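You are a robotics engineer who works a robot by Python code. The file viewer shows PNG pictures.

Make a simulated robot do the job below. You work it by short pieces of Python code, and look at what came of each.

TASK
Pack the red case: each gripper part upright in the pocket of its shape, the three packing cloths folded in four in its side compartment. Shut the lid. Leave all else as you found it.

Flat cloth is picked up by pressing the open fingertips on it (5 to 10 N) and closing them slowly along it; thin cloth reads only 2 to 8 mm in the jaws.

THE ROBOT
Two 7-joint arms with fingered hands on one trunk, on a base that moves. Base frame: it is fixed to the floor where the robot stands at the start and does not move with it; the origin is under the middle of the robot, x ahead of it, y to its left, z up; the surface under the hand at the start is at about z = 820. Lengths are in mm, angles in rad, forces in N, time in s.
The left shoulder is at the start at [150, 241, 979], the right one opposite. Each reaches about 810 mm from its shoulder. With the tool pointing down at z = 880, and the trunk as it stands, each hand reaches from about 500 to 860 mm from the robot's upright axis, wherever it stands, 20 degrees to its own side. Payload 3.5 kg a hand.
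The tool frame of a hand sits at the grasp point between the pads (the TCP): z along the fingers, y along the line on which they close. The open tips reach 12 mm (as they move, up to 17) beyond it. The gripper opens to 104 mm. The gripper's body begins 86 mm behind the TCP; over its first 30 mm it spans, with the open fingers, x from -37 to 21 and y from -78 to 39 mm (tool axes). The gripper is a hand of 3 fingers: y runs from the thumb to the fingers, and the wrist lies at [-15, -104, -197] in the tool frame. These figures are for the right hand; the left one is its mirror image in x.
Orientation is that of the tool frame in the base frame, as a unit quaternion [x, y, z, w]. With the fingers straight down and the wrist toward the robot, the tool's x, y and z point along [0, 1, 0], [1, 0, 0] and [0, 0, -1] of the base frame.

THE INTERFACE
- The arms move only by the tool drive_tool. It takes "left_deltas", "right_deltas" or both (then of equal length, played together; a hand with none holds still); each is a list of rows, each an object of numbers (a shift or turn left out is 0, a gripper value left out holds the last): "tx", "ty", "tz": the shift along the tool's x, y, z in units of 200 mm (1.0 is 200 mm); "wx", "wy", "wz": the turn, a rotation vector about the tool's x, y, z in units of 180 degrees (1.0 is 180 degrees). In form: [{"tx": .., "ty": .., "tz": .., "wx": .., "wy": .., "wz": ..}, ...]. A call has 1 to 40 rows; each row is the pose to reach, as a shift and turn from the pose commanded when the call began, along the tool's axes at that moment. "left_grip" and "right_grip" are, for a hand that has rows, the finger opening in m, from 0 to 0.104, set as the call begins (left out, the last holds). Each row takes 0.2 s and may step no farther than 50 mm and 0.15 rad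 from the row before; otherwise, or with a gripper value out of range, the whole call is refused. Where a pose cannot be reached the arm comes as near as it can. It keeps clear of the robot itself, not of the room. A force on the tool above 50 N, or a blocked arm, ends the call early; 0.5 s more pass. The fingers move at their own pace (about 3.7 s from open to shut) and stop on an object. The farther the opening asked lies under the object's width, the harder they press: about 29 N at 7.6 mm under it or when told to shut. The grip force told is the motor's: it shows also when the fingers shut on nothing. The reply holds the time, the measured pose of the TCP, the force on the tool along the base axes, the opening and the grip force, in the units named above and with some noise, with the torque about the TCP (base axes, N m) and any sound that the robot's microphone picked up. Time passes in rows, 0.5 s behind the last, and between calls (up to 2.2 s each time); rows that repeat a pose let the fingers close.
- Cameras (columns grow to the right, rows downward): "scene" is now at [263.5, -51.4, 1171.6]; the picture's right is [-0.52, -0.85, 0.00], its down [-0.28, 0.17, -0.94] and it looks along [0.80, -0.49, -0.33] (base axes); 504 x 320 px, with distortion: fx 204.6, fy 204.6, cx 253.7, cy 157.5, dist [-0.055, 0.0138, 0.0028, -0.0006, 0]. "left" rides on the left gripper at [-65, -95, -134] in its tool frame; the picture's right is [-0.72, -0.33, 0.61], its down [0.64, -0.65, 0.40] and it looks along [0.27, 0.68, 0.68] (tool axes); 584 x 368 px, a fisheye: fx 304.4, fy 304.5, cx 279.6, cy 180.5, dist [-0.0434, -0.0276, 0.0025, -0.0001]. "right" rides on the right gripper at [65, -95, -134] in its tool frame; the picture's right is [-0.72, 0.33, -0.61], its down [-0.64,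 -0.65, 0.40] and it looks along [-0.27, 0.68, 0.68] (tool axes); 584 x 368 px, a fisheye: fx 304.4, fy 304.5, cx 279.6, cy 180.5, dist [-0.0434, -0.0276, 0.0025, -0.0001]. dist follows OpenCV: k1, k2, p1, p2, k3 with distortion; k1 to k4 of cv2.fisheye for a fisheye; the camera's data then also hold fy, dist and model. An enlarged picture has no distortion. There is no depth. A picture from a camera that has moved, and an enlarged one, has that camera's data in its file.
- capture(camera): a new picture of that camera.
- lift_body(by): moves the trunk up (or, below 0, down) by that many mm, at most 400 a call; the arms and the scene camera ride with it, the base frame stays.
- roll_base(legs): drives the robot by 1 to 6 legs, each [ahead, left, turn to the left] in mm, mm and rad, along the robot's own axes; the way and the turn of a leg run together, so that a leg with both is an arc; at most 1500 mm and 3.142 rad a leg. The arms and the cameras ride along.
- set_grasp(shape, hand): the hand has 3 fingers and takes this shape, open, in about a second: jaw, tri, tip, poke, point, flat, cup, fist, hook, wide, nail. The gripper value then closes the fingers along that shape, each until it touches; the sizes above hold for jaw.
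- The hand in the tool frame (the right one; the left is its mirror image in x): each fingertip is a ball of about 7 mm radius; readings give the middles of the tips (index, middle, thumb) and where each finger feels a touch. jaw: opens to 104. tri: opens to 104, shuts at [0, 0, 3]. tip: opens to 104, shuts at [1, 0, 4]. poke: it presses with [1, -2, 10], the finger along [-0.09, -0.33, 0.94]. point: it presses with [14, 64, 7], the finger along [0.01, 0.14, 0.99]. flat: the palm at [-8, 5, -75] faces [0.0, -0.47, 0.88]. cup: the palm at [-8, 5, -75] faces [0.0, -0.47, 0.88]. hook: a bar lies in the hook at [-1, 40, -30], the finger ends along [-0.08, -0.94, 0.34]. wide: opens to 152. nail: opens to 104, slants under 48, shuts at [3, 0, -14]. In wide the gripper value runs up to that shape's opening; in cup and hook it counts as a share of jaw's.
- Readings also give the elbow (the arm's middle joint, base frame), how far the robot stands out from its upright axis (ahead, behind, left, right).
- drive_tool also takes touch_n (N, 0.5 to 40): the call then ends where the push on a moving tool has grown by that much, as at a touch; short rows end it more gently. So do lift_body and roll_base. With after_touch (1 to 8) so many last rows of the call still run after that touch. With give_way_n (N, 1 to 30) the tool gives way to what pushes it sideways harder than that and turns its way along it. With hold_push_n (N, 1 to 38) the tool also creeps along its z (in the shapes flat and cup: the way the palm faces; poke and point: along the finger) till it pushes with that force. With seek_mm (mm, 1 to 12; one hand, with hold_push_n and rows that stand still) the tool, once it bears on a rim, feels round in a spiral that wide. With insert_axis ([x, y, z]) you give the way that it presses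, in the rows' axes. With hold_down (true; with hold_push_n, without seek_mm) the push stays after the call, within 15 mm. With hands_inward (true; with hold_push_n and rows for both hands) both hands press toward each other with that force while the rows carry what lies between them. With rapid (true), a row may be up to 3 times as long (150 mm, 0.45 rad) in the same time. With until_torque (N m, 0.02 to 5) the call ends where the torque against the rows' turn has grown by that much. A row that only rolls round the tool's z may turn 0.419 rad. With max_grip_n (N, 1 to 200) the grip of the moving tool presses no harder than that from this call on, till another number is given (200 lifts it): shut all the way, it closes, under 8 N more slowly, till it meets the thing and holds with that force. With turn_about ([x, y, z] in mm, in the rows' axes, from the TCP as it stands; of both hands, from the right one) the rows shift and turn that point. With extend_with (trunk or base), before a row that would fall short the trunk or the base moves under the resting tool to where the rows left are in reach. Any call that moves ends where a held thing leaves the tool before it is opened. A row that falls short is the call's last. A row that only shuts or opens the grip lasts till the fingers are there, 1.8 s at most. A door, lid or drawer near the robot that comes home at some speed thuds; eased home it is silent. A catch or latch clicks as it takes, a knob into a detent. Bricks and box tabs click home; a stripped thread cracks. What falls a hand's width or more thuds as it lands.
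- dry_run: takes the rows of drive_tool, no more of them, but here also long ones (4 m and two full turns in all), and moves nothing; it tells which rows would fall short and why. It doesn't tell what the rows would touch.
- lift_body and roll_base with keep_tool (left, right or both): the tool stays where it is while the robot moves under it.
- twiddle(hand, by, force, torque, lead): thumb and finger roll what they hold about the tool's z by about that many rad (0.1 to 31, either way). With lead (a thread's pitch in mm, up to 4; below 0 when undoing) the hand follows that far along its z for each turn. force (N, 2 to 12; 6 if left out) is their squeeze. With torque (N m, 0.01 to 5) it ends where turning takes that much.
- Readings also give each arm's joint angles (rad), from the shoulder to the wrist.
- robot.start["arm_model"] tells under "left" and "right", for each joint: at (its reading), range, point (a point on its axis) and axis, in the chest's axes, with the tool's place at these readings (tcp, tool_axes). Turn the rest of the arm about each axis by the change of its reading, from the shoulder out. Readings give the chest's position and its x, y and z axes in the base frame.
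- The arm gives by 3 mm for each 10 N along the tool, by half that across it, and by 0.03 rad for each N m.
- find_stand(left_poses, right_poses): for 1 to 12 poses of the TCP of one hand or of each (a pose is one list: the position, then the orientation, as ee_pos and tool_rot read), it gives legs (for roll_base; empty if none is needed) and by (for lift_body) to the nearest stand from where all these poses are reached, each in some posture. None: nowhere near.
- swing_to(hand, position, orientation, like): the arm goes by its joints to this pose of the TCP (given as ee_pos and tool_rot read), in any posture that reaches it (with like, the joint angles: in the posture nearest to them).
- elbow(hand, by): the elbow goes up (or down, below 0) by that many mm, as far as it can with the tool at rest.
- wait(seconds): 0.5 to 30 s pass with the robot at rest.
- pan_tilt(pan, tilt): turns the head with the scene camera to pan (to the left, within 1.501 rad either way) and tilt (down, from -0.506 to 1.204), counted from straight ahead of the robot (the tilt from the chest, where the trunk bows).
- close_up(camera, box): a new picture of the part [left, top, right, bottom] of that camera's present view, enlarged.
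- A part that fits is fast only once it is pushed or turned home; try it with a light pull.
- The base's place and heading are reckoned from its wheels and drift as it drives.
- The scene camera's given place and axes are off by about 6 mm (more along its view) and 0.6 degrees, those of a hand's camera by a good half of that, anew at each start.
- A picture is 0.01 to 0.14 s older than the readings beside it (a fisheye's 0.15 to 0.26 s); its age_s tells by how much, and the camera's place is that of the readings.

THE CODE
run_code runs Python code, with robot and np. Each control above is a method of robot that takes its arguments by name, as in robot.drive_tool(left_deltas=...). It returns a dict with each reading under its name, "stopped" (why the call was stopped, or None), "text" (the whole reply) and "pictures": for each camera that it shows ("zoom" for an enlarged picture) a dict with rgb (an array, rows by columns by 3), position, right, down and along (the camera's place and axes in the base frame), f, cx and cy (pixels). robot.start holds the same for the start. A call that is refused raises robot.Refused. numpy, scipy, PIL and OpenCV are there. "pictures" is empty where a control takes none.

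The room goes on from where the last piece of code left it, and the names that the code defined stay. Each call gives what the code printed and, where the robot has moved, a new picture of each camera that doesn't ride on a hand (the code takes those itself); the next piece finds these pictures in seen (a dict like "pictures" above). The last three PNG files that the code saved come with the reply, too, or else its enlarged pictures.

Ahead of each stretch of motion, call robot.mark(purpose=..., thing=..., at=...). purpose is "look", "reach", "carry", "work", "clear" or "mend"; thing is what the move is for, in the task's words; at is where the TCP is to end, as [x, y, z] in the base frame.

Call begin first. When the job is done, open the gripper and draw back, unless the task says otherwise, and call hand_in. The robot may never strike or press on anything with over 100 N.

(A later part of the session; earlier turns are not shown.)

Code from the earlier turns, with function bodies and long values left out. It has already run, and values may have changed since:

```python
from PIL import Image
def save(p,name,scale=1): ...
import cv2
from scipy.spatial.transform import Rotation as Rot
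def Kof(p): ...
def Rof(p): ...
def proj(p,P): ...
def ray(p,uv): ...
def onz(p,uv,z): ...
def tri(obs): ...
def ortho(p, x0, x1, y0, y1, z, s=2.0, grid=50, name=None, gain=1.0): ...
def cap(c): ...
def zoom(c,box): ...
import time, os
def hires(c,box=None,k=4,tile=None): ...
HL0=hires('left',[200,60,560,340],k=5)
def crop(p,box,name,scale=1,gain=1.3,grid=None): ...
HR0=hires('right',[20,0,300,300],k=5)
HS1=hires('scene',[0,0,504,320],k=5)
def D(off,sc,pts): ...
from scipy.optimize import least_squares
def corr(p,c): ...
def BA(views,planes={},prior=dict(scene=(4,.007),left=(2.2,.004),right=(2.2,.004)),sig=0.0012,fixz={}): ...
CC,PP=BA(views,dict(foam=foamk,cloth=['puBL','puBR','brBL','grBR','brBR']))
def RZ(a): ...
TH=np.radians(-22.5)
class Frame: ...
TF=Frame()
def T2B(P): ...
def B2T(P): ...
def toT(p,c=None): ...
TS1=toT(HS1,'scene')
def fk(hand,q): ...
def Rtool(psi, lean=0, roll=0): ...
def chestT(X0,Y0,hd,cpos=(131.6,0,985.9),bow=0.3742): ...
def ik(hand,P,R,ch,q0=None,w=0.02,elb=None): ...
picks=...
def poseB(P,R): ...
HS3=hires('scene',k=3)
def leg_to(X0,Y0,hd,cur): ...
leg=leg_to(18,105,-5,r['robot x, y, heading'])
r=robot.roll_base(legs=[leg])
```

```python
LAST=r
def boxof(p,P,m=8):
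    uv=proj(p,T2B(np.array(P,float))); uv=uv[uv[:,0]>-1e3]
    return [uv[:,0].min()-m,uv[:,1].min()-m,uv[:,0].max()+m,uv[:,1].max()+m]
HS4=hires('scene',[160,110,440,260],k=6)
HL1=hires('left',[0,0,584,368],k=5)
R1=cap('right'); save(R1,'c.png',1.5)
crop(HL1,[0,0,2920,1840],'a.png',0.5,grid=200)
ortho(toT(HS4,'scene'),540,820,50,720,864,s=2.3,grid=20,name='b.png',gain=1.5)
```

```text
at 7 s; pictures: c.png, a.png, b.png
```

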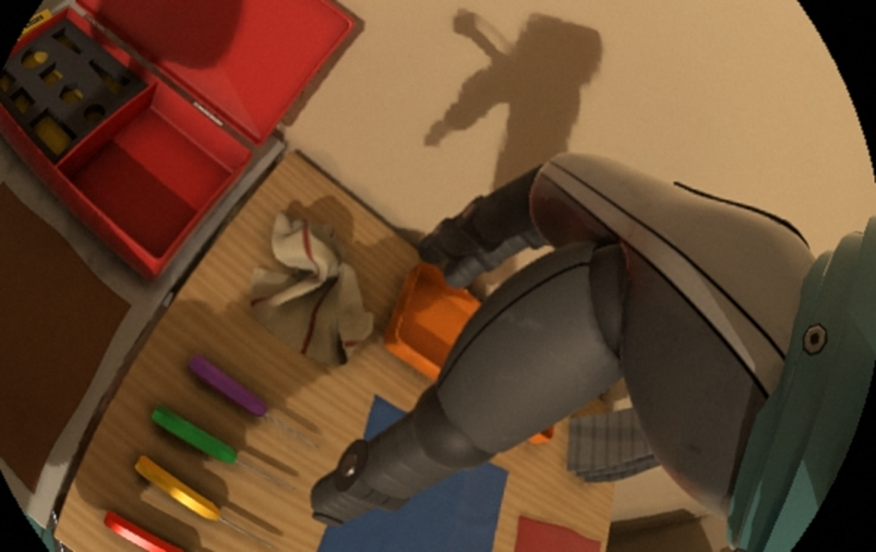

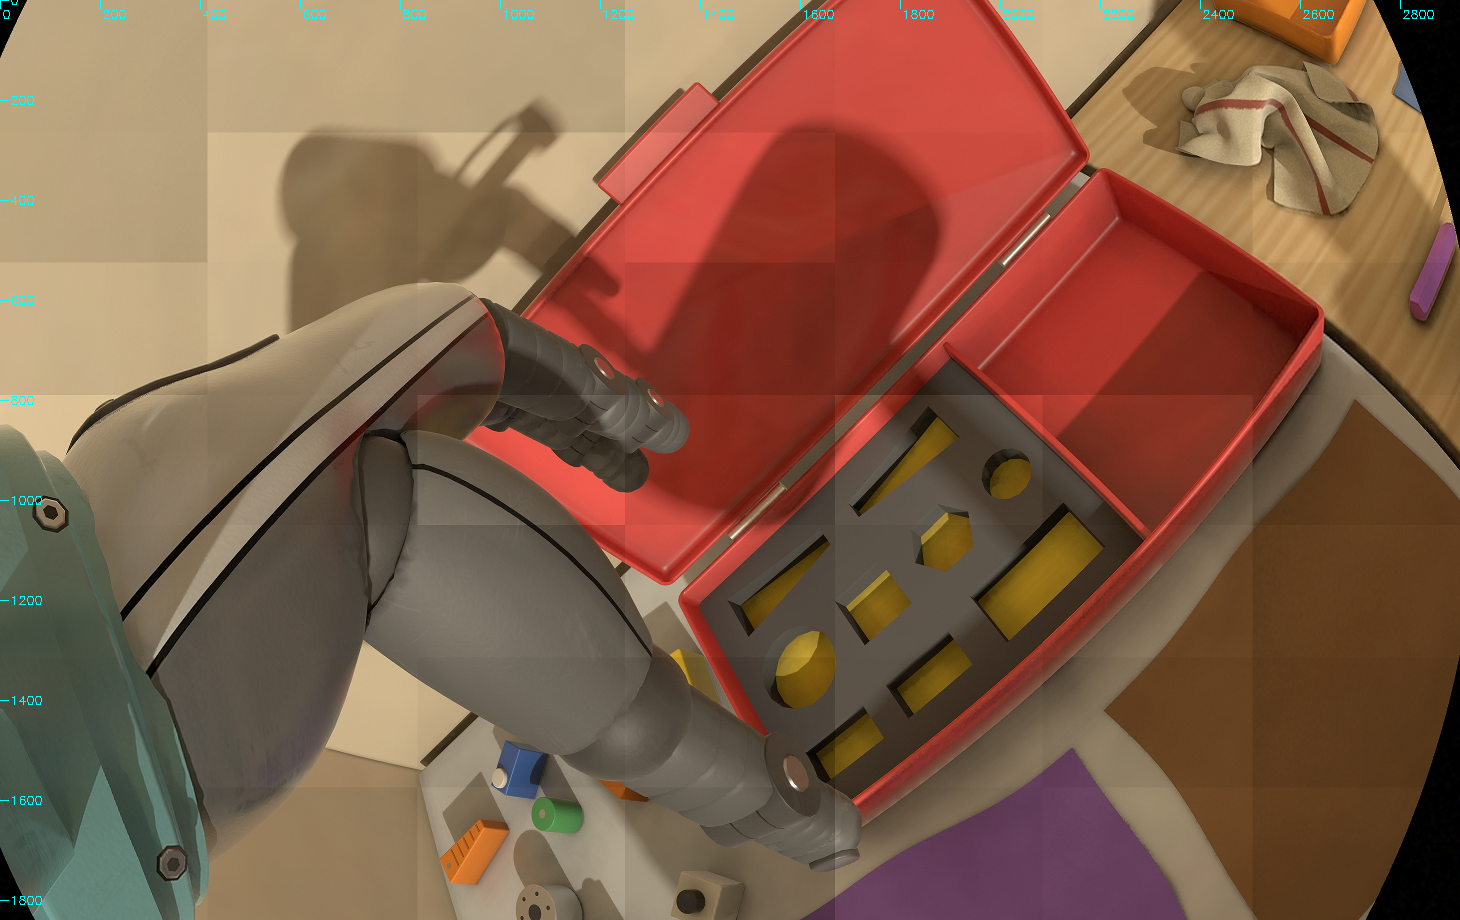

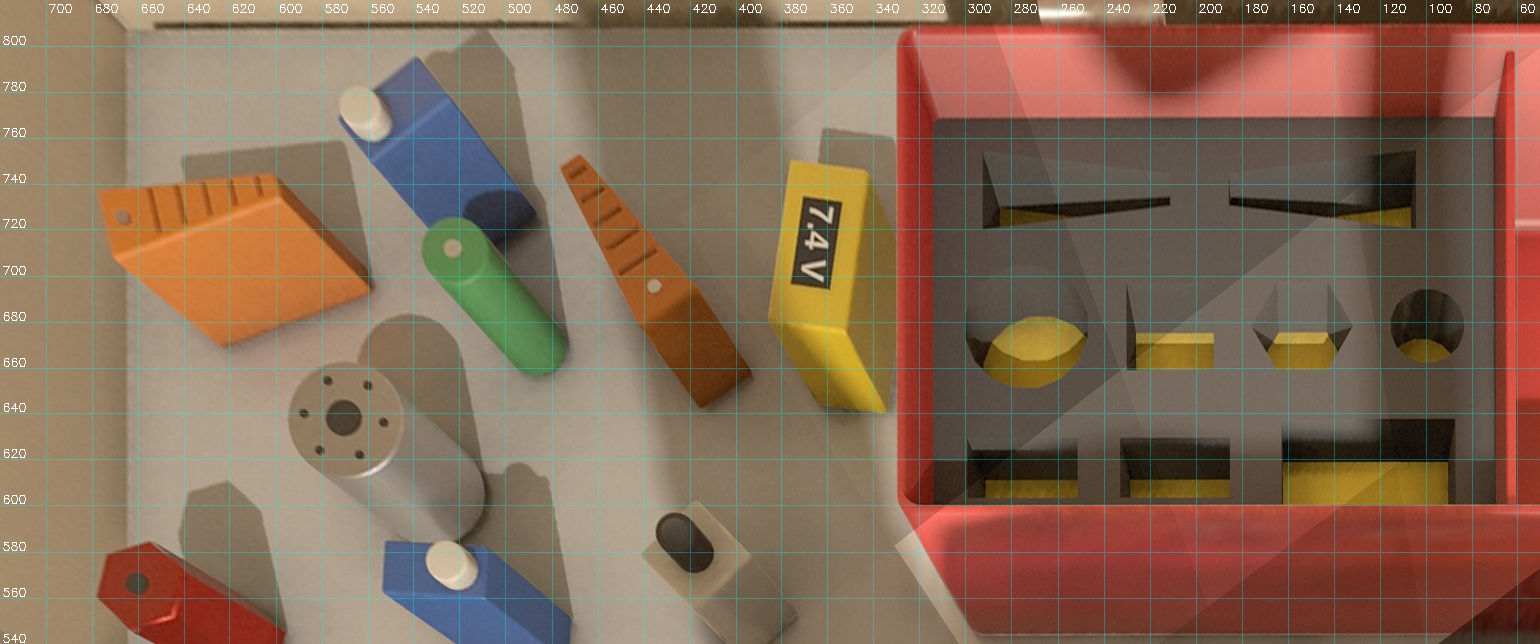

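```python
from scipy.ndimage import map_coordinates, gaussian_filter1d
def hires(c,box=None,k=4,tile=None):
    p=cap(c); H,W=p['rgb'].shape[:2]
    if box is None: box=[0,0,W,H]
    box=[int(max(0,box[0])),int(max(0,box[1])),int(min(W,box[2])),int(min(H,box[3]))]
    big=cv2.resize(np.asarray(p['rgb']).astype(np.uint8),None,fx=k,fy=k,interpolation=cv2.INTER_CUBIC)
    q=dict(p); q['f']=p['f']*k; q['fy']=p['fy']*k; q['cx']=(p['cx']+.5)*k-.5; q['cy']=(p['cy']+.5)*k-.5
    tw,th=tile or (W/k*0.85,H/k*0.85)
    nx=int(np.ceil((box[2]-box[0])/tw)); ny=int(np.ceil((box[3]-box[1])/th))
    xs=np.linspace(box[0],box[2],nx+1).round().astype(int); ys=np.linspace(box[1],box[3],ny+1).round().astype(int)
    for i in range(nx):
        for j in range(ny):
            b=[max(0,xs[i]-3),max(0,ys[j]-3),min(W,xs[i+1]+3),min(H,ys[j+1]+3)]
            try: z=zoom(c,b)
            except Exception as e: print('zoom',b,str(e)[:80]); continue
            U,V=np.meshgrid(np.arange(xs[i]*k,xs[i+1]*k),np.arange(ys[j]*k,ys[j+1]*k))
            v=ray(q,np.stack([U,V],-1).reshape(-1,2))@Rof(q).T
            uv=(v[:,:2]/np.maximum(v[:,2:],1e-3)*z['f']+[z['cx'],z['cy']]).reshape(U.shape+(2,)).astype(np.float32)
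            zi=np.asarray(z['rgb']).astype(np.uint8)
            t=cv2.remap(zi,uv[...,0],uv[...,1],cv2.INTER_CUBIC,borderMode=cv2.BORDER_REPLICATE).astype(float)
            ok=(uv[...,0]>=0)&(uv[...,0]<=zi.shape[1]-1)&(uv[...,1]>=0)&(uv[...,1]<=zi.shape[0]-1)
            old=big[ys[j]*k:ys[j+1]*k,xs[i]*k:xs[i+1]*k]
            if ok.sum()<10: continue
            g=np.clip(old[ok].mean(0)/np.maximum(t[ok].mean(0),1),.6,1.6)
            old[ok]=np.clip(t[ok]*g,0,255)
    q['rgb']=big; q['box']=np.array(box)*k
    for f in os.listdir('.'):
        if f.endswith('_zoom.png'): pass
    return q
def ngon(n,af,ph=0):
    a=ph+np.pi/n+2*np.pi*np.arange(n)/n; return af/2/np.cos(np.pi/n)*np.c_[np.cos(a),np.sin(a)]
def rect(l,w): return np.array([[l/2,-w/2],[l/2,w/2],[-l/2,w/2],[-l/2,-w/2]])
def wedge(l,a,b): return np.array([[l/2,-b/2],[l/2,b/2],[-l/2,a/2],[-l/2,-a/2]])  # narrow end at +x
V={}; SD={}
def par(k,v,sd): V[k]=float(v); SD[k]=(float(v),sd)
for c in CC:
    for i in range(6): par(f'{c}{i}',0,(4.5 if c=='scene' else 2.3) if i<3 else (.007 if c=='scene' else .004)); V[f'{c}{i}']=CC[c][i]
SD['scene2']=(0,8)
for s in (0,1): par(f'st{s}th',TH,.02); par(f'st{s}x',0,10); par(f'st{s}y',0,10)
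par('zf',864,10);par('dep',16,5);par('zt',830,10);par('cth',0.35,2)
for k,v in dict(psl=47.5,psw=26,pbl=75.5,pbw=38,pfl=53.3,psq=37.7,phx=37.7,psm=32,pwl=81.3,pwa=33.7,pwb=13.8,
   sl=43.5,sw=22,sh=33,bl=71,bw=34,bh=30,fd=50,fh=30,cw=34,ch=30,hw=34,hh=30,gd=28,gh=30,wl=77,wa=29,wb=10,wh=30).items(): par(k,v,3)
POCK=dict(s1=(616.3,279,90),s2=(616.8,212.7,90),pbat=(619.9,128.5,90),pflange=(677.8,277.5,0),pcube=(678.3,215,0),phex=(678.8,157.5,0),pgreen=(679.4,103,0),w1=(737.3,256,-90),w2=(738.6,149,90))
for k,v in POCK.items(): par(k+'x',v[0],5); par(k+'y',v[1],5)
PART=dict(wB=(735.3,648,-78),wA=(724,459.5,33),dark=(774.5,555,-57),green=(715.5,531.5,0),flange=(642,580.5,0),hex=(567.5,669.5,18),blue=(572.5,536.5,88),cube=(584,425.5,45),bat=(720,372,-7))
for k,v in PART.items(): par(k+'x',v[0],10); par(k+'y',v[1],10); par(k+'a',v[2],10)
def shape(k,V):
    if k in('s1','s2'): return rect(V['psl'],V['psw'])
    if k=='pbat': return rect(V['pbl'],V['pbw'])
    if k=='pflange': return ngon(16,V['pfl'])
    if k=='pgreen': return ngon(16,V['psm'])
    if k=='pcube': return rect(V['psq'],V['psq'])
    if k=='phex': return ngon(6,V['phx'])
    if k in('w1','w2'): return wedge(V['pwl'],V['pwa'],V['pwb'])
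    if k in('wA','wB'): return wedge(V['wl'],V['wa'],V['wb'])
    if k in('dark','blue'): return rect(V['sl'],V['sw'])
    if k=='bat': return rect(V['bl'],V['bw'])
    if k=='cube': return rect(V['cw'],V['cw'])
    if k=='hex': return ngon(6,V['hw'])
    if k=='flange': return ngon(32,V['fd'])
    if k=='green': return ngon(24,V['gd'])
HK=dict(wA='wh',wB='wh',dark='sh',blue='sh',bat='bh',cube='ch',hex='hh',flange='fh',green='gh')
def prism(k,V,p=None):
    # returns top and bottom rings in the world; 'name@held' rides on a tool, 'name@in' stands in the case
    nm=k.split('@')[0]; s=shape(nm,V); n=len(s)
    if k in POCK: a=POCK[k][2]+V['cth']; z1=V['zf']; z0=z1-V['dep']
    else:
        a=V[k+'a']; z0=V['zt'] if '@' not in k else V['zf']-V['dep']; z1=z0+V[HK[nm]]
    if k.endswith('@held'):
        Rl=Rot.from_euler('xyz',[V[k+'rx'],V[k+'ry'],a],degrees=True).as_matrix(); h=V[HK[nm]]
        c=np.array([V[k+'x'],V[k+'y'],V[k+'z']])   # top middle, in hand axes (x=tool y, y=tool x, z up)
        top=np.c_[s,np.zeros(n)]@Rl.T+c; bot=np.c_[s,np.full(n,-h)]@Rl.T+c
        Ph,Rh=p['hand']; return top@Rh.T+Ph,bot@Rh.T+Ph
    xy=s@RZ(np.radians(a))[:2,:2].T+[V[k+'x'],V[k+'y']]
    return np.c_[xy,np.full(n,z1)],np.c_[xy,np.full(n,z0)]
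def segs(k,V,p=None):
    t,b=prism(k,V,p); return np.r_[np.stack([t,np.roll(t,-1,0)],1),np.stack([b,np.roll(b,-1,0)],1),np.stack([t,b],1)]
M0=np.array([[0,1,0],[1,0,0],[0,0,-1.]])
def wcam(v,V):
    c,s=v['cam'],v['st']; q=corr(v['p'],np.array([V[f'{c}{i}'] for i in range(6)])); R=RZ(V[f'st{s}th']); t=np.array([V[f'st{s}x'],V[f'st{s}y'],0])
    q['position']=(q['position']-t)@R
    for k in('right','down','along'): q[k]=q[k]@R
    if 'tool' in v: q['hand']=((v['tool'][0]-t)@R, R.T@v['tool'][1]@M0)
    return q
def inpoly(P,poly):
    e=np.roll(poly,-1,0)-poly; d=P[:,None,:2]-poly[None,:,:2]
    return ((e[None,:,0]*d[...,1]-e[None,:,1]*d[...,0])>0).all(1)
def visible(k,V,q):
    t,b=prism(k,V,q); n=len(t); C=q['position']; e=np.roll(t,-1,0)-t; nr=np.cross(e,t-b); nr/=np.linalg.norm(nr,axis=1,keepdims=True)
    d=C-t; f=(nr*d).sum(1)/np.linalg.norm(d,axis=1)
    if k in POCK: return np.r_[np.ones(n,bool),f<-.08,np.zeros(n,bool)]
    sil=(f*np.roll(f,1)<0) if n<10 else np.zeros(n,bool)
    return np.r_[np.ones(n,bool),(f>.08)&(not k.endswith('@in')),sil]
def measure(v,V,rng=2.0,thr=6):
    q=wcam(v,V); im=v['p']['rgb']; out=[]; C=q['position']
    solid=[k for k in v.get('solid',v['obj']) if k not in POCK]
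    hulls={k:cv2.convexHull(proj(q,np.concatenate(prism(k,V,q))).astype(np.float32)) for k in solid}
    dist={k:np.linalg.norm(prism(k,V,q)[0].mean(0)-C) for k in set(solid)|set(v['obj'])}
    for k in v['obj']:
        S=segs(k,V,q); vis=visible(k,V,q); n=len(S)//3
        for i in np.where(vis)[0]:
            A,B=S[i]; L=np.linalg.norm(B-A); m=max(1,int(L/5))
            for t in (np.linspace(2.5/L,1-2.5/L,m) if m>1 else [.5]):
                P=A+(B-A)*t
                if k in POCK and i>=n:
                    Pt=P+(C-P)*(V['zf']-P[2])/(C[2]-P[2])
                    if cv2.pointPolygonTest((S[:n,0,:2]).astype(np.float32),tuple(map(float,Pt[:2])),True)<1.5: continue
                if k in POCK or k.endswith('@in'):
                    Pr=P+(C-P)*(V['zf']+23-P[2])/(C[2]-P[2])
                    if P[2]<V['zf']+23 and (Pr[0]<586 or Pr[1]<74 or Pr[1]>316): continue
                    if k.endswith('@in') and P[2]<V['zf']+1: continue
                u=proj(q,np.array([P,P+(B-A)/L])); tg=u[1]-u[0]
                if u.min()<0 or np.linalg.norm(tg)<1e-6: continue
                bx=v['p'].get('box',[0,0,im.shape[1],im.shape[0]])
                if not(bx[0]+10<u[0,0]<bx[2]-10 and bx[1]+10<u[0,1]<bx[3]-10): continue
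                if any(o!=k and (dist[o]<dist[k] or k in POCK) and cv2.pointPolygonTest(h,tuple(map(float,u[0])),True)>-4 for o,h in hulls.items()): continue
                if 'mask' in v and v['mask'][int(u[0,1]),int(u[0,0])]: continue
                tg/=np.linalg.norm(tg); nr=np.array([-tg[1],tg[0]]); ppm=q['f']/np.linalg.norm(P-C); R=max(3,rng*ppm)
                s=np.arange(-R-4,R+4,.5); w=np.linspace(-1,1,5)*min(1.8,L/3)*ppm
                G=u[0]+s[:,None,None]*nr+w[None,:,None]*tg
                pr=np.stack([map_coordinates(im[...,c],[G[...,1],G[...,0]],order=1,output=float).mean(1) for c in range(3)],1)
                g=np.linalg.norm(gaussian_filter1d(255*(pr/255)**.7,2,axis=0,order=1),axis=1)*2*2.5
                gw=g*np.exp(-.5*(s/R)**2)*(abs(s)<=R); pk=(g>=np.roll(g,1))&(g>np.roll(g,-1)); j=np.argmax(gw*pk)
                if not pk[j] or g[j]<thr or abs(s[j])>R: continue
                ds=.5*(g[j-1]-g[j+1])/(g[j-1]-2*g[j]+g[j+1])*.5
                out.append((k,i,u[0]+(s[j]+ds)*nr))
    v['obs']=out; v['uv']=np.array([o[2] for o in out]).reshape(-1,2)
    v['dirs']=ray(v['p'],v['uv'])@Rof(v['p']).T if len(out) else np.zeros((0,3))
    v['grp']={k:(np.array([j for j,o in enumerate(out) if o[0]==k]),np.array([o[1] for o in out if o[0]==k])) for k in {o[0] for o in out}}
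def vres(v,V,cache):
    q=wcam(v,V); d=v['dirs']@Rof(q); r=np.zeros(len(d))
    for k,(jj,ii) in v['grp'].items():
        if k.endswith('@held'): S=segs(k,V,q)
        else:
            if k not in cache: cache[k]=segs(k,V)
            S=cache[k]
        A=S[ii,0]-q['position']; B=S[ii,1]-q['position']; n=np.cross(A,B); n/=np.linalg.norm(n,axis=1,keepdims=True)
        r[jj]=(n*d[jj]).sum(1)*np.linalg.norm((A+B)/2,axis=1)
    return r
def solve(views,free,sig=0.25,show=True):
    sc=np.array([SD[k][1] for k in free]); x0=np.array([V[k] for k in free]); mu=np.array([SD[k][0] for k in free])
    def res(x):
        W=dict(V); W.update(zip(free,x0+x*sc)); c={}
        r=np.concatenate([vres(v,W,c) for v in views])/sig
        r=np.sign(r)*np.sqrt(np.log1p(r*r/2)*2)*.4
        return np.r_[r,(x0+x*sc-mu)/sc]
    s=least_squares(res,np.zeros(len(free)),max_nfev=15,diff_step=None); V.update(zip(free,x0+s.x*sc))
    sd=np.sqrt(np.diag(np.linalg.inv(s.jac.T@s.jac)))*sc
    if show: print([ (len(v['obs']),round(float(np.median(abs(vres(v,V,{})))),2)) for v in views if len(v['obs'])])
    return dict(zip(free,sd))
def draw(v,name=None,objs=None,maxw=1500,m=40,gain=1.4,pts=True):
    q=wcam(v,V); objs=objs or v['obj']; U=np.concatenate([proj(q,segs(k,V,q)).reshape(-1,2) for k in objs]); U=U[U[:,0]>-1e3]
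    H,W=v['p']['rgb'].shape[:2]; b=[int(max(0,U[:,0].min()-m)),int(max(0,U[:,1].min()-m)),int(min(W,U[:,0].max()+m)),int(min(H,U[:,1].max()+m))]
    sc=min(maxw/(b[2]-b[0]),1000/(b[3]-b[1]),3); im=np.ascontiguousarray(crop(v['p'],b,None,sc,gain))
    f=lambda u:tuple(np.round(((u-b[:2]+.5)*sc-.5)*16).astype(int).tolist())
    for k in objs:
        S=segs(k,V,q)[visible(k,V,q)]
        for a,c in proj(q,S):
            if a[0]>-1e3 and c[0]>-1e3: cv2.line(im,f(a),f(c),(0,255,255),1,cv2.LINE_AA,4)
    if pts:
        for o in v.get('obs',[]):
            if o[0] in objs: cv2.circle(im,f(o[2]),24,(255,0,255),-1,cv2.LINE_AA,4)
    if name: Image.fromarray(im).save(name)
    return im
allp=list(POCK)
VW=[dict(cam='left',st=0,p=HL0,obj=allp+['wA','flange','blue','cube','bat']),
    dict(cam='right',st=0,p=HR0,obj=allp+['wA','blue','cube']),
    dict(cam='scene',st=0,p=HS1,obj=allp+[k for k in PART if k!='bat']),
    dict(cam='scene',st=0,p=HS3,obj=['pflange','pcube','w1']+list(PART)),
    dict(cam='scene',st=1,p=HS4,obj=allp+list(PART)),
    dict(cam='left',st=1,p=HL1,obj=[k for k in allp if k!='s1']+['wB','green'])]
V['st1x'],V['st1y']=0,0
t=time.time()
for v in VW: measure(v,V,3.0)
solve(VW[4:],['st1x','st1y','st1th'],sig=.7)
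draw(VW[4],'a.png');draw(VW[5],'b.png');print(time.time()-t,V['st1x'],V['st1y'],np.degrees(V['st1th']))
```

```text
[(567, 0.55), (188, 1.51)]
2.316572666168213 -0.5487016087824449 -0.7876729461154763 -22.618332408008275
at 7 s; pictures: a.png, b.png
```

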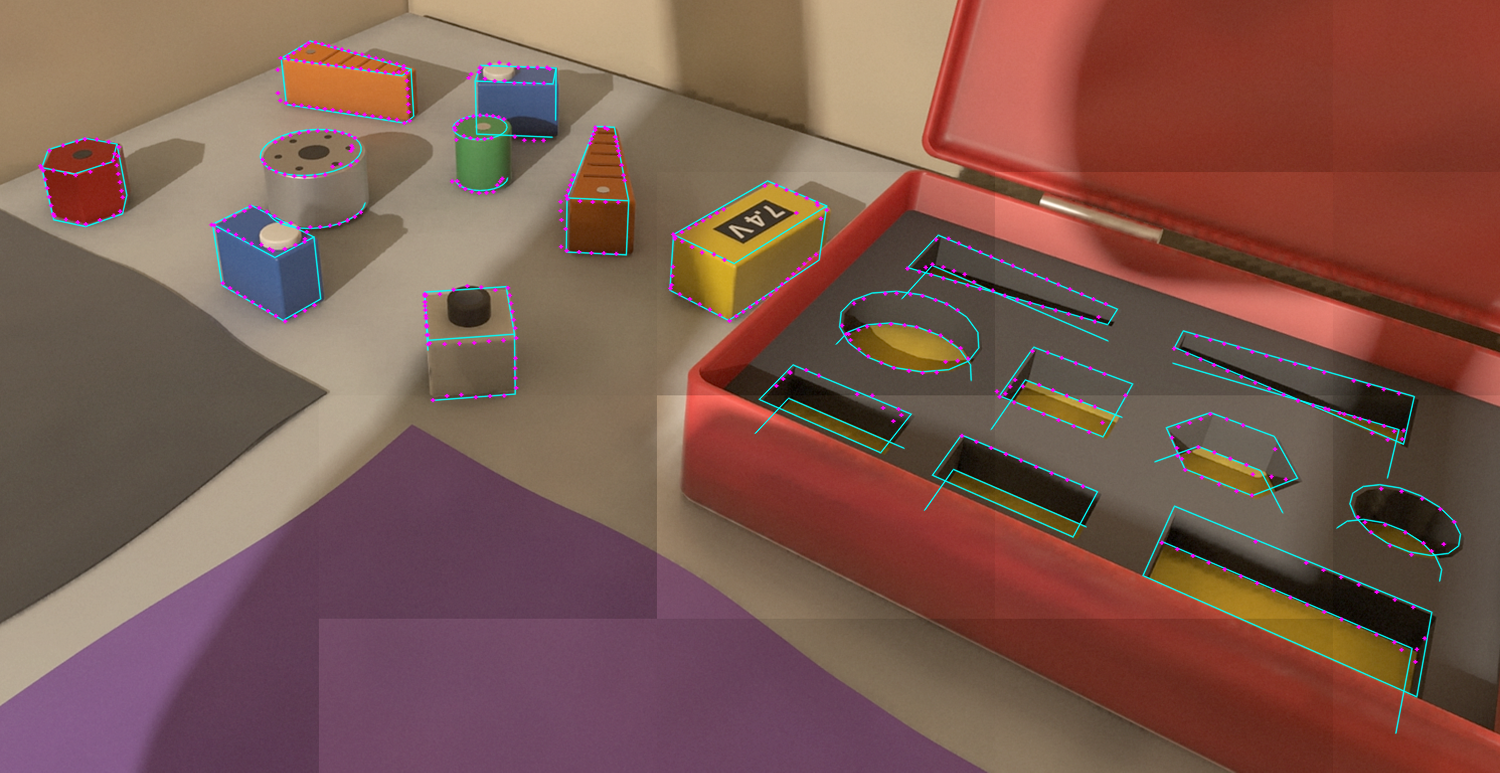

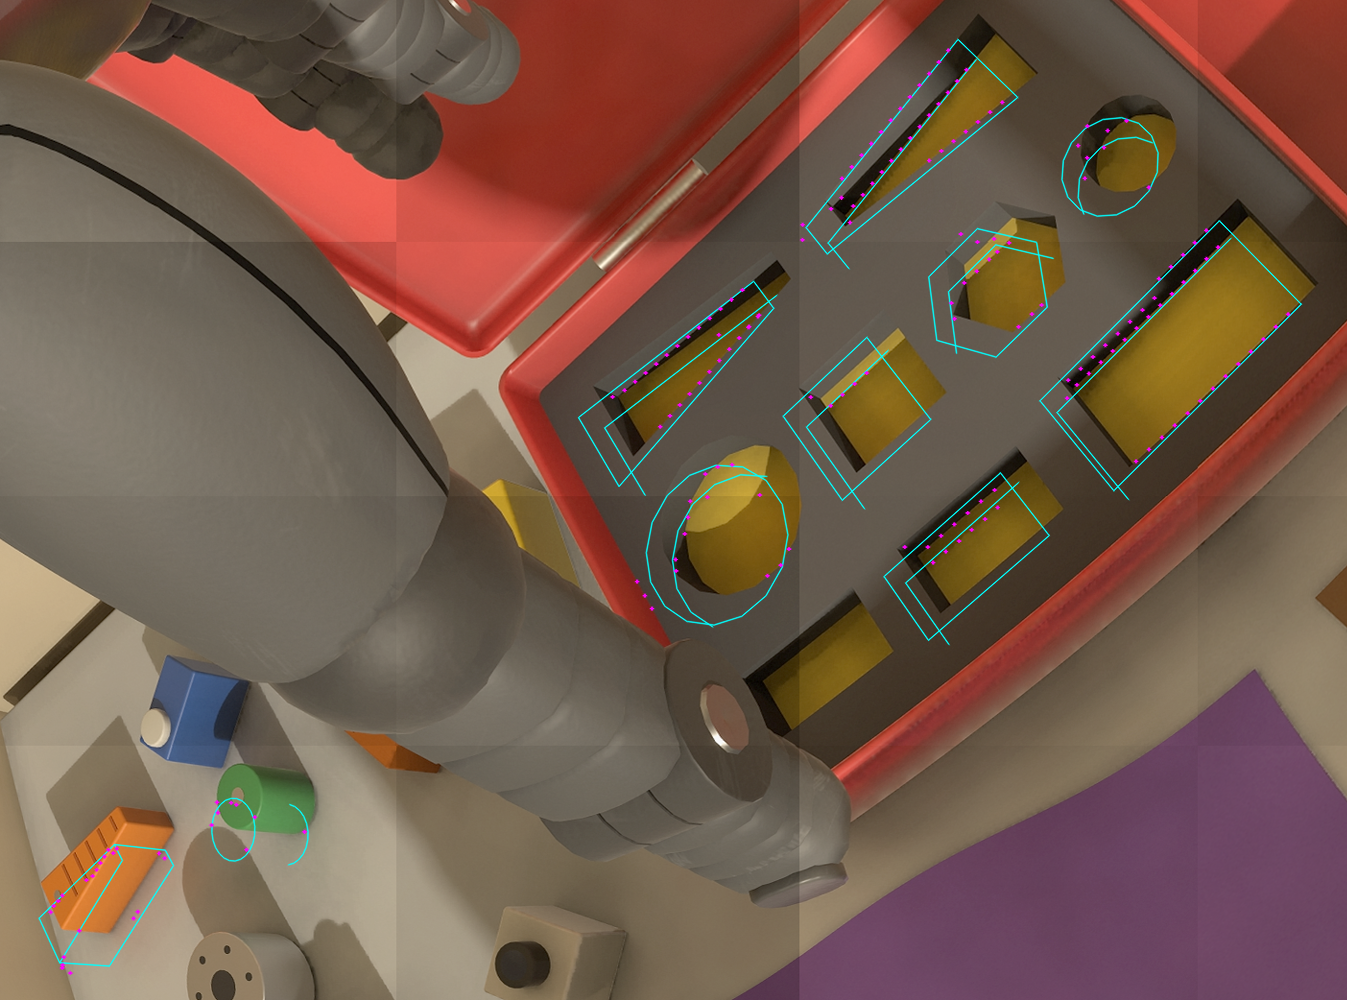

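```python
def fitview(v,shift=(0,0,0),rngs=(3,2,1.2)):
    # match edges with a free camera for this view alone, keep the matched pixels
    c=v['cam']; keys=[f'{c}{i}' for i in range(6)]; old={k:V[k] for k in keys}; osd={k:SD[k] for k in keys}
    d=Rof(wcam(v,V))@np.array(shift,float)
    for i in range(3): V[keys[i]]+=d[i]
    for k in keys: SD[k]=(V[k],osd[k][1]*3)
    for rg in rngs:
        measure(v,V,rg); solve([v],keys,sig=rg/4,show=False)
    measure(v,V,rngs[-1]); e=np.median(abs(vres(v,V,{}))); V.update(old); SD.update(osd); return len(v['obs']),round(e,2)
print(fitview(VW[5],(-2,8,0)))
for v in VW[:5]: print(fitview(v))
gauge=['st0th','st0x','st0y']
FREE=[k for k in V if k not in gauge and k not in('greena','flangea')]
t=time.time()
sd=solve(VW,FREE,sig=1.0); sd=solve(VW,FREE,sig=.4)
for v in VW: measure(v,V,1.5)
sd=solve(VW,FREE,sig=.25)
print(time.time()-t)
def show(keys,sd=None): print('; '.join(f"{k} {(np.degrees(V[k]) if SD[k][1]<.1 else V[k]):.2f}"+(f"±{(np.degrees(sd[k]) if SD[k][1]<.1 else sd[k]):.2f}" if sd and k in sd else '') for k in keys))
show(FREE,sd)
draw(VW[5],'a.png');draw(VW[0],'b.png');draw(VW[4],'c.png')
```

```text
(428, np.float64(0.17))
(599, np.float64(0.19))
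(518, np.float64(0.18))
(573, np.float64(0.28))
(546, np.float64(0.48))
(688, np.float64(0.25))
[(599, 0.27), (518, 0.14), (573, 0.2), (546, 0.29), (688, 0.23), (428, 1.54)]
[(599, 0.13), (518, 0.12), (573, 0.15), (546, 0.23), (688, 0.13), (428, 2.26)]
[(615, 0.09), (520, 0.09), (574, 0.12), (554, 0.2), (704, 0.11), (194, 0.64)]
19.467501878738403
left0 4.87±0.91; left1 2.88±1.15; left2 -3.23±1.12; left3 -0.20±0.07; left4 0.28±0.09; left5 -0.23±0.05; right0 1.23±1.37; right1 1.24±0.89; right2 2.33±1.07; right3 0.16±0.08; right4 -0.30±0.08; right5 0.09±0.05; scene0 2.22±0.67; scene1 0.88±1.14; scene2 8.88±1.03; scene3 -0.41±0.03; scene4 0.05±0.05; scene5 0.38±0.04; st1th -22.84±0.03; st1x -0.35±0.30; st1y 1.24±0.49; zf 863.60±1.89; dep 15.53±0.09; zt 829.42±1.96; cth 0.39±0.11; psl 47.69±0.22; psw 26.17±0.18; pbl 75.41±0.27; pbw 38.05±0.18; pfl 53.07±0.19; psq 37.91±0.17; phx 38.18±0.18; psm 31.73±0.20; pwl 81.40±0.28; pwa 34.14±0.25; pwb 13.83±0.22; sl 44.44±0.22; sw 22.26±0.18; sh 32.87±0.20; bl 71.97±0.39; bw 34.83±0.19; bh 28.26±0.22; fd 50.67±0.26; fh 28.55±0.22; cw 35.35±0.16; ch 27.44±0.29; hw 35.31±0.26; hh 28.01±0.24; gd 28.67±0.30; gh 31.30±0.25; wl 77.93±0.34; wa 30.51±0.17; wb 11.02±0.24; wh 28.86±0.14; s1x 616.55±1.08; s1y 275.97±0.97; s2x 617.19±1.07; s2y 209.76±0.88; pbatx 619.90±1.07; pbaty 125.76±0.81; pflangex 678.21±1.22; pflangey 274.47±1.00; pcubex 678.74±1.21; pcubey 212.18±0.92; phexx 679.11±1.21; phexy 154.83±0.87; pgreenx 679.57±1.21; pgreeny 100.42±0.84; w1x 737.86±1.36; w1y 253.15±1.02; w2x 738.64±1.34; w2y 146.29±0.91; wBx 738.47±1.50; wBy 647.24±1.79; wBa -76.78±0.37; wAx 726.12±1.42; wAy 457.49±1.35; wAa 34.32±0.13; darkx 774.96±1.59; darky 552.35±1.62; darka -52.67±0.64; greenx 715.02±1.44; greeny 526.95±1.52; flangex 643.67±1.29; flangey 578.31±1.59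; hexx 570.28±1.17; hexy 669.68±1.79; hexa 15.73±1.16; bluex 573.37±1.10; bluey 533.11±1.45; bluea 87.37±0.33; cubex 585.78±1.09; cubey 424.23±1.22; cubea 44.83±0.33; batx 722.14±1.40; baty 369.72±1.18; bata -7.62±0.22
at 7 s; pictures: a.png, b.png, c.png
```

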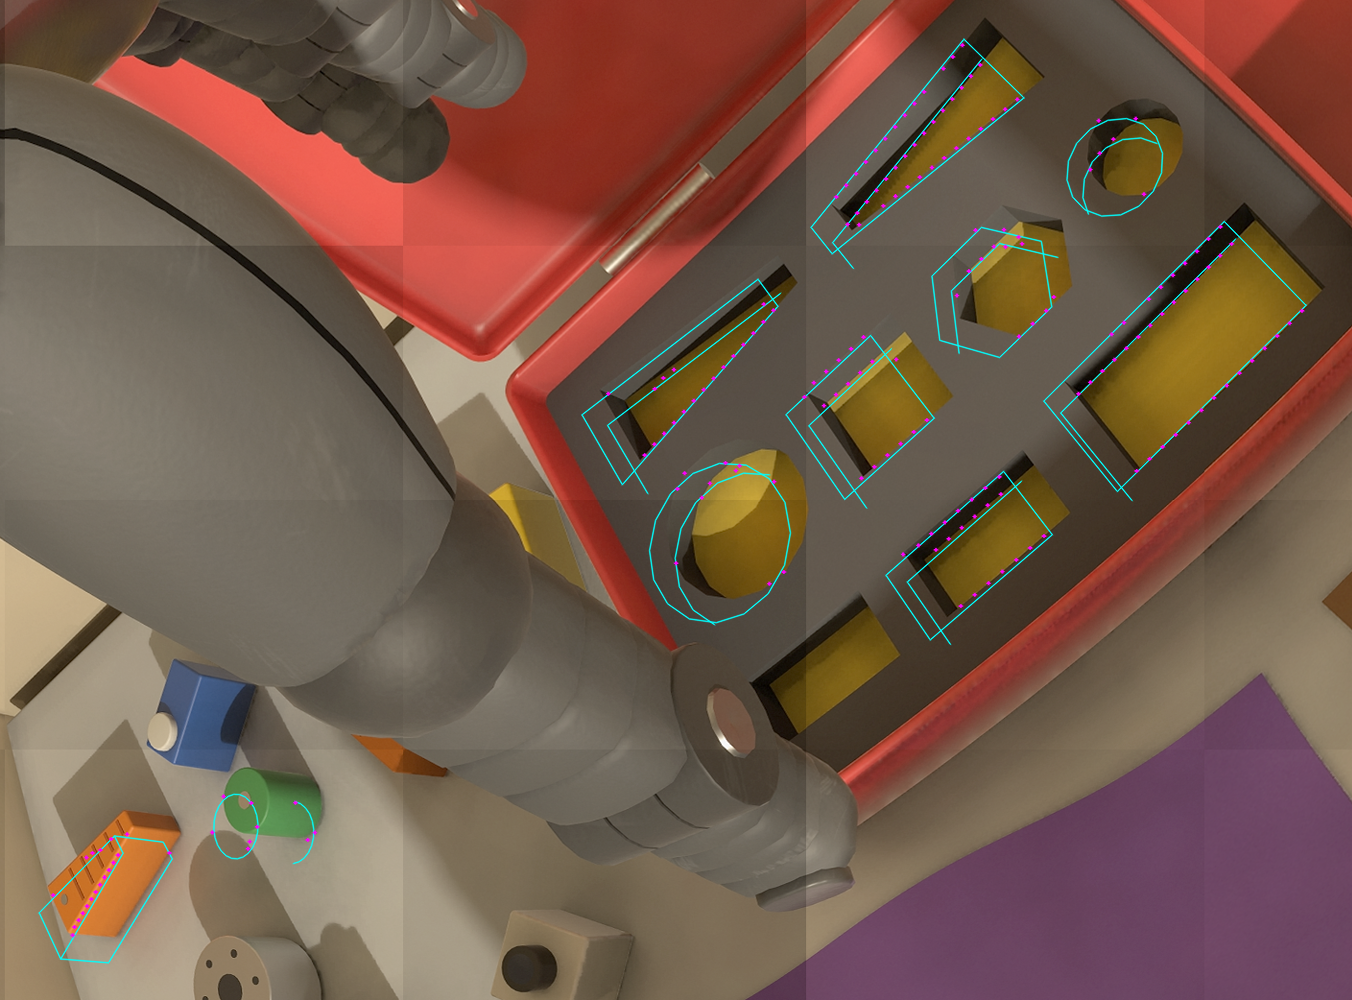

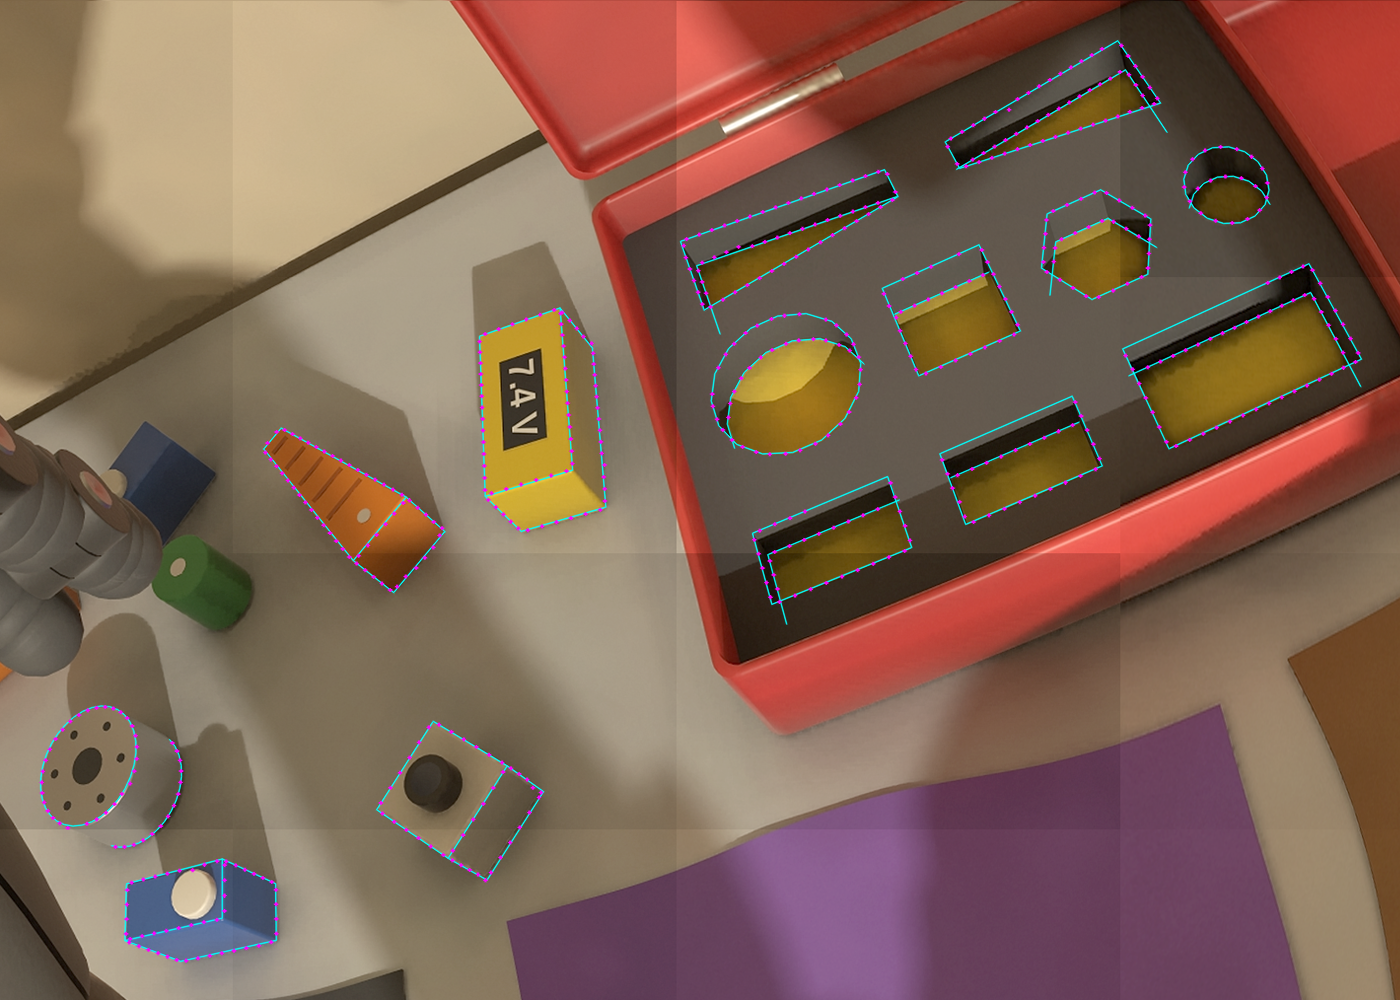

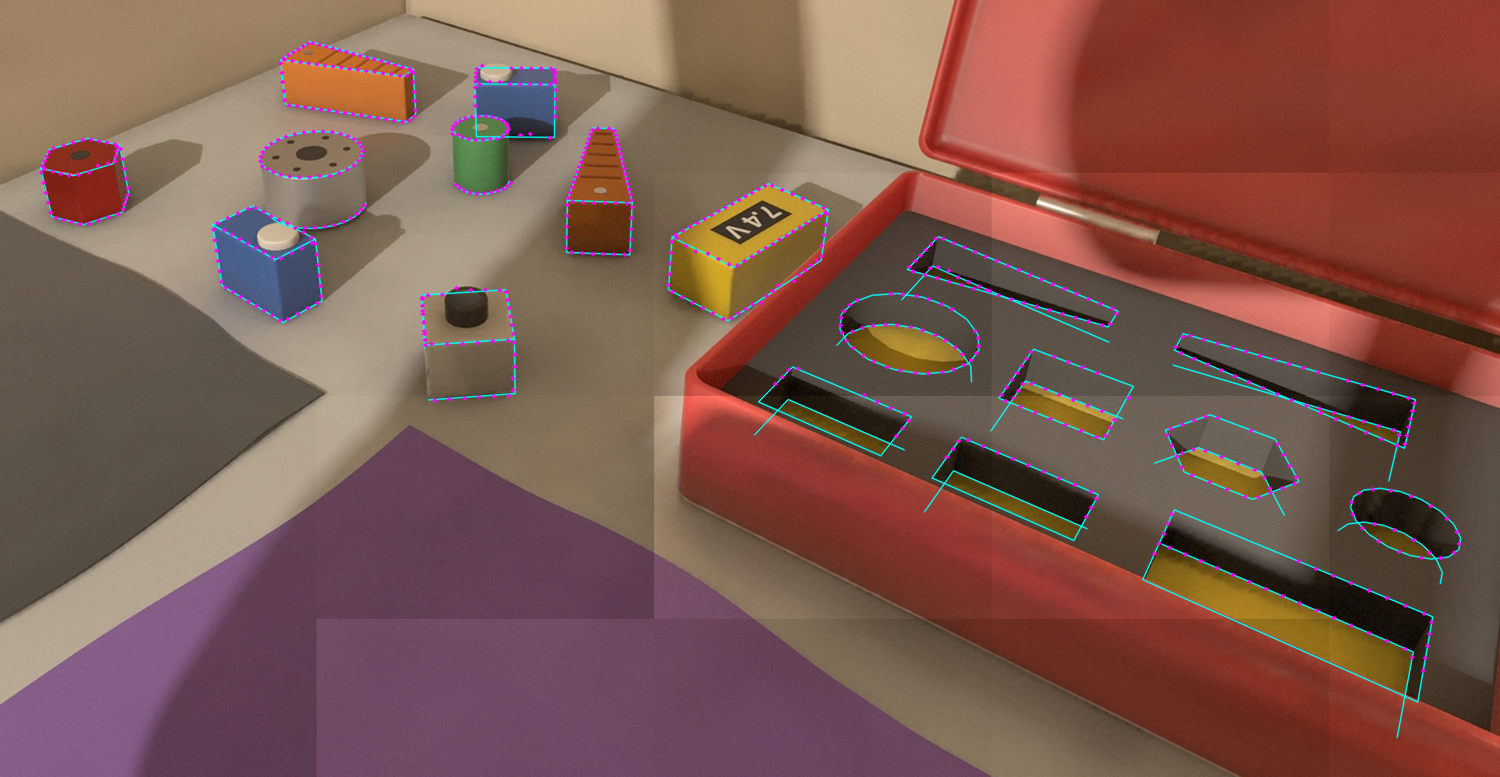

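```python
def rel(a,b):
    return (Rof(a)@(b['position']-a['position'])).round(1), np.degrees(Rot.from_matrix(Rof(a)@Rof(b).T).as_rotvec()).round(2)
print('scene-left',rel(HS3,HL0),rel(HS4,HL1)); print('left-right',rel(HL0,HR0),rel(HL1,R1))
for a,b in((HS3,HS4),(HL0,HL1),(HR0,R1)):
    R=Rof(b).T@Rof(a); print(np.degrees(Rot.from_matrix(R).as_rotvec()).round(2),(b['position']-R@a['position']).round(1))
print(fitview(VW[5],(-2,9,0)))
HR1=hires('right',[0,0,200,200],k=5)
VW.append(dict(cam='right',st=1,p=HR1,obj=[k for k in allp if k!='s1']))
draw(VW[6],'a.png')
```

```text
scene-left (array([ 135.8, -168.3,   59.3]), array([-1.57, 21.55, 68.89])) (array([ 136.1, -167.9,   59. ]), array([-1.59, 21.47, 68.97]))
left-right (array([ 212.1, -170.4, -146.8]), array([-3.000e-02,  3.400e+01, -8.114e+01])) (array([ 211.3, -170.1, -147.3]), array([ 7.000e-02,  3.398e+01, -8.112e+01]))
[ 1.000e-02 -1.000e-02 -2.813e+01] [57.2 89.2  0.1]
[ 1.200e-01  1.000e-02 -2.811e+01] [57.  91.   0.2]
[  0.12  -0.08 -28.12] [59.1 91.1  0.3]
(442, np.float64(0.1))
at 7 s; pictures: a.png
```

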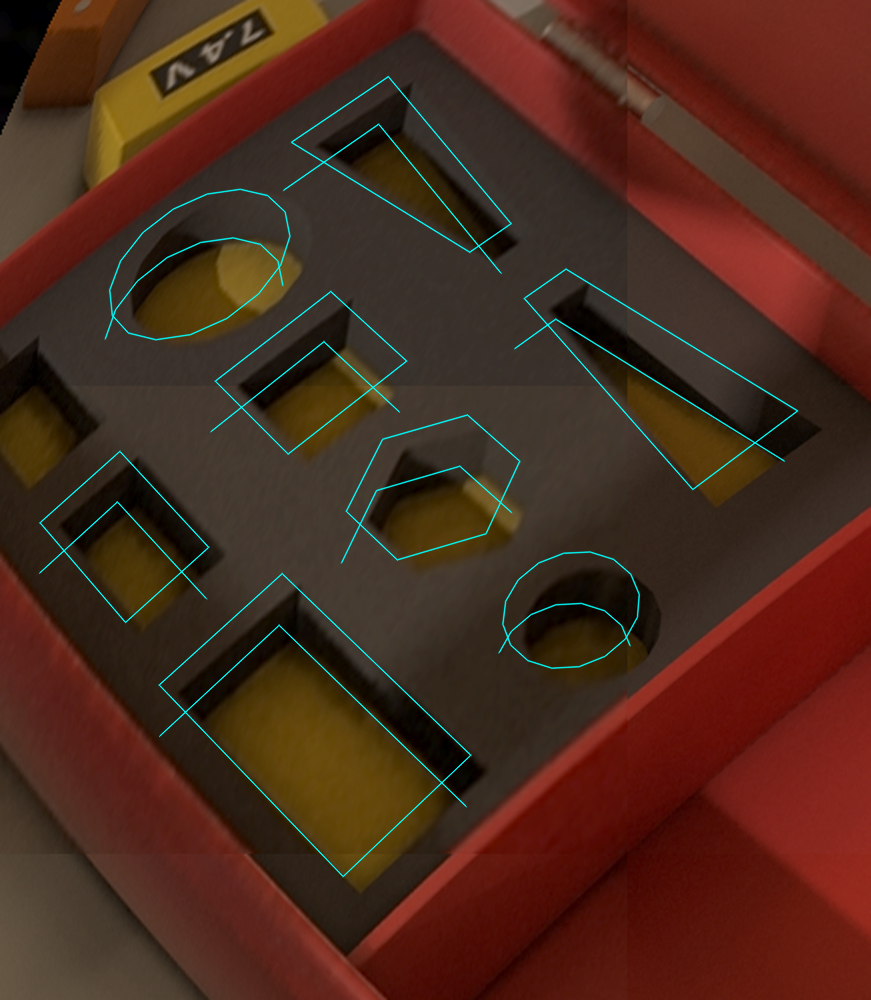

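```python
LAST=robot.wait(seconds=0.5); print(LAST['time'],LAST['robot x, y, heading'],LAST['left_ee_pos'])
HS4=hires('scene',[160,110,440,260],k=6)
HL1=hires('left',[160,130,470,368],k=5)
HR1=hires('right',[0,0,130,140],k=5)
VW[4]['p']=HS4;VW[5]['p']=HL1;VW[6]['p']=HR1
for v in VW[4:]: print(fitview(v), np.median(abs(vres(v,V,{}))))
sd=solve(VW,FREE,sig=1.0); sd=solve(VW,FREE,sig=.4)
for v in VW: measure(v,V,1.5)
sd=solve(VW,FREE,sig=.25)
show(FREE,sd)
draw(VW[5],'a.png')
```

```text
7.4 [58.1, 88.4, -0.49] [590.4, -55.6, 1128.6]
(696, np.float64(0.12)) 0.16396220012996932
(441, np.float64(0.08)) 1.27346893736868
(292, np.float64(0.1)) 0.7730104043272952
[(615, 0.09), (520, 0.11), (574, 0.19), (554, 0.24), (696, 0.17), (441, 0.09), (292, 0.16)]
[(615, 0.07), (520, 0.1), (574, 0.15), (554, 0.21), (696, 0.16), (441, 0.08), (292, 0.14)]
[(621, 0.08), (527, 0.1), (580, 0.13), (557, 0.2), (695, 0.14), (441, 0.08), (290, 0.14)]
left0 3.64±0.76; left1 -0.31±1.08; left2 -3.59±1.10; left3 -0.02±0.06; left4 0.28±0.07; left5 -0.51±0.05; right0 -1.58±1.32; right1 0.83±0.77; right2 3.01±0.97; right3 0.04±0.07; right4 -0.49±0.06; right5 -0.00±0.04; scene0 1.31±0.66; scene1 -1.09±1.11; scene2 8.39±1.01; scene3 -0.35±0.03; scene4 -0.01±0.05; scene5 0.37±0.04; st1th -22.85±0.02; st1x -0.45±0.30; st1y 1.56±0.42; zf 865.55±1.86; dep 15.47±0.08; zt 830.21±1.94; cth 0.31±0.09; psl 47.51±0.20; psw 25.96±0.15; pbl 75.07±0.25; pbw 37.85±0.16; pfl 52.89±0.17; psq 37.72±0.15; phx 38.05±0.16; psm 31.62±0.17; pwl 81.16±0.27; pwa 34.19±0.20; pwb 13.71±0.19; sl 44.52±0.22; sw 22.27±0.19; sh 33.00±0.19; bl 71.73±0.38; bw 34.84±0.19; bh 28.69±0.22; fd 50.82±0.25; fh 28.28±0.21; cw 35.43±0.16; ch 26.75±0.24; hw 35.53±0.26; hh 27.97±0.22; gd 28.82±0.24; gh 31.36±0.22; wl 78.09±0.32; wa 30.48±0.17; wb 10.60±0.24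; wh 29.02±0.13; s1x 616.67±1.08; s1y 276.17±0.95; s2x 617.08±1.06; s2y 210.11±0.86; pbatx 619.67±1.06; pbaty 126.49±0.78; pflangex 677.90±1.21; pflangey 274.65±0.98; pcubex 678.28±1.20; pcubey 212.56±0.89; phexx 678.62±1.20; phexy 155.41±0.84; pgreenx 678.99±1.20; pgreeny 101.25±0.82; w1x 737.26±1.34; w1y 253.38±0.99; w2x 737.87±1.33; w2y 146.96±0.89; wBx 739.35±1.48; wBy 648.06±1.77; wBa -77.03±0.25; wAx 727.35±1.40; wAy 458.45±1.33; wAa 34.31±0.14; darkx 775.81±1.56; darky 553.06±1.59; darka -52.11±0.64; greenx 715.97±1.40; greeny 527.84±1.49; flangex 645.31±1.27; flangey 579.96±1.57; hexx 571.29±1.15; hexy 671.00±1.77; hexa 15.94±1.15; bluex 574.52±1.08; bluey 534.40±1.43; bluea 87.39±0.34; cubex 587.26±1.07; cubey 425.63±1.20; cubea 44.73±0.33; batx 722.82±1.38; baty 370.15±1.16; bata -7.85±0.22
at 7 s; pictures: scene, a.png
```

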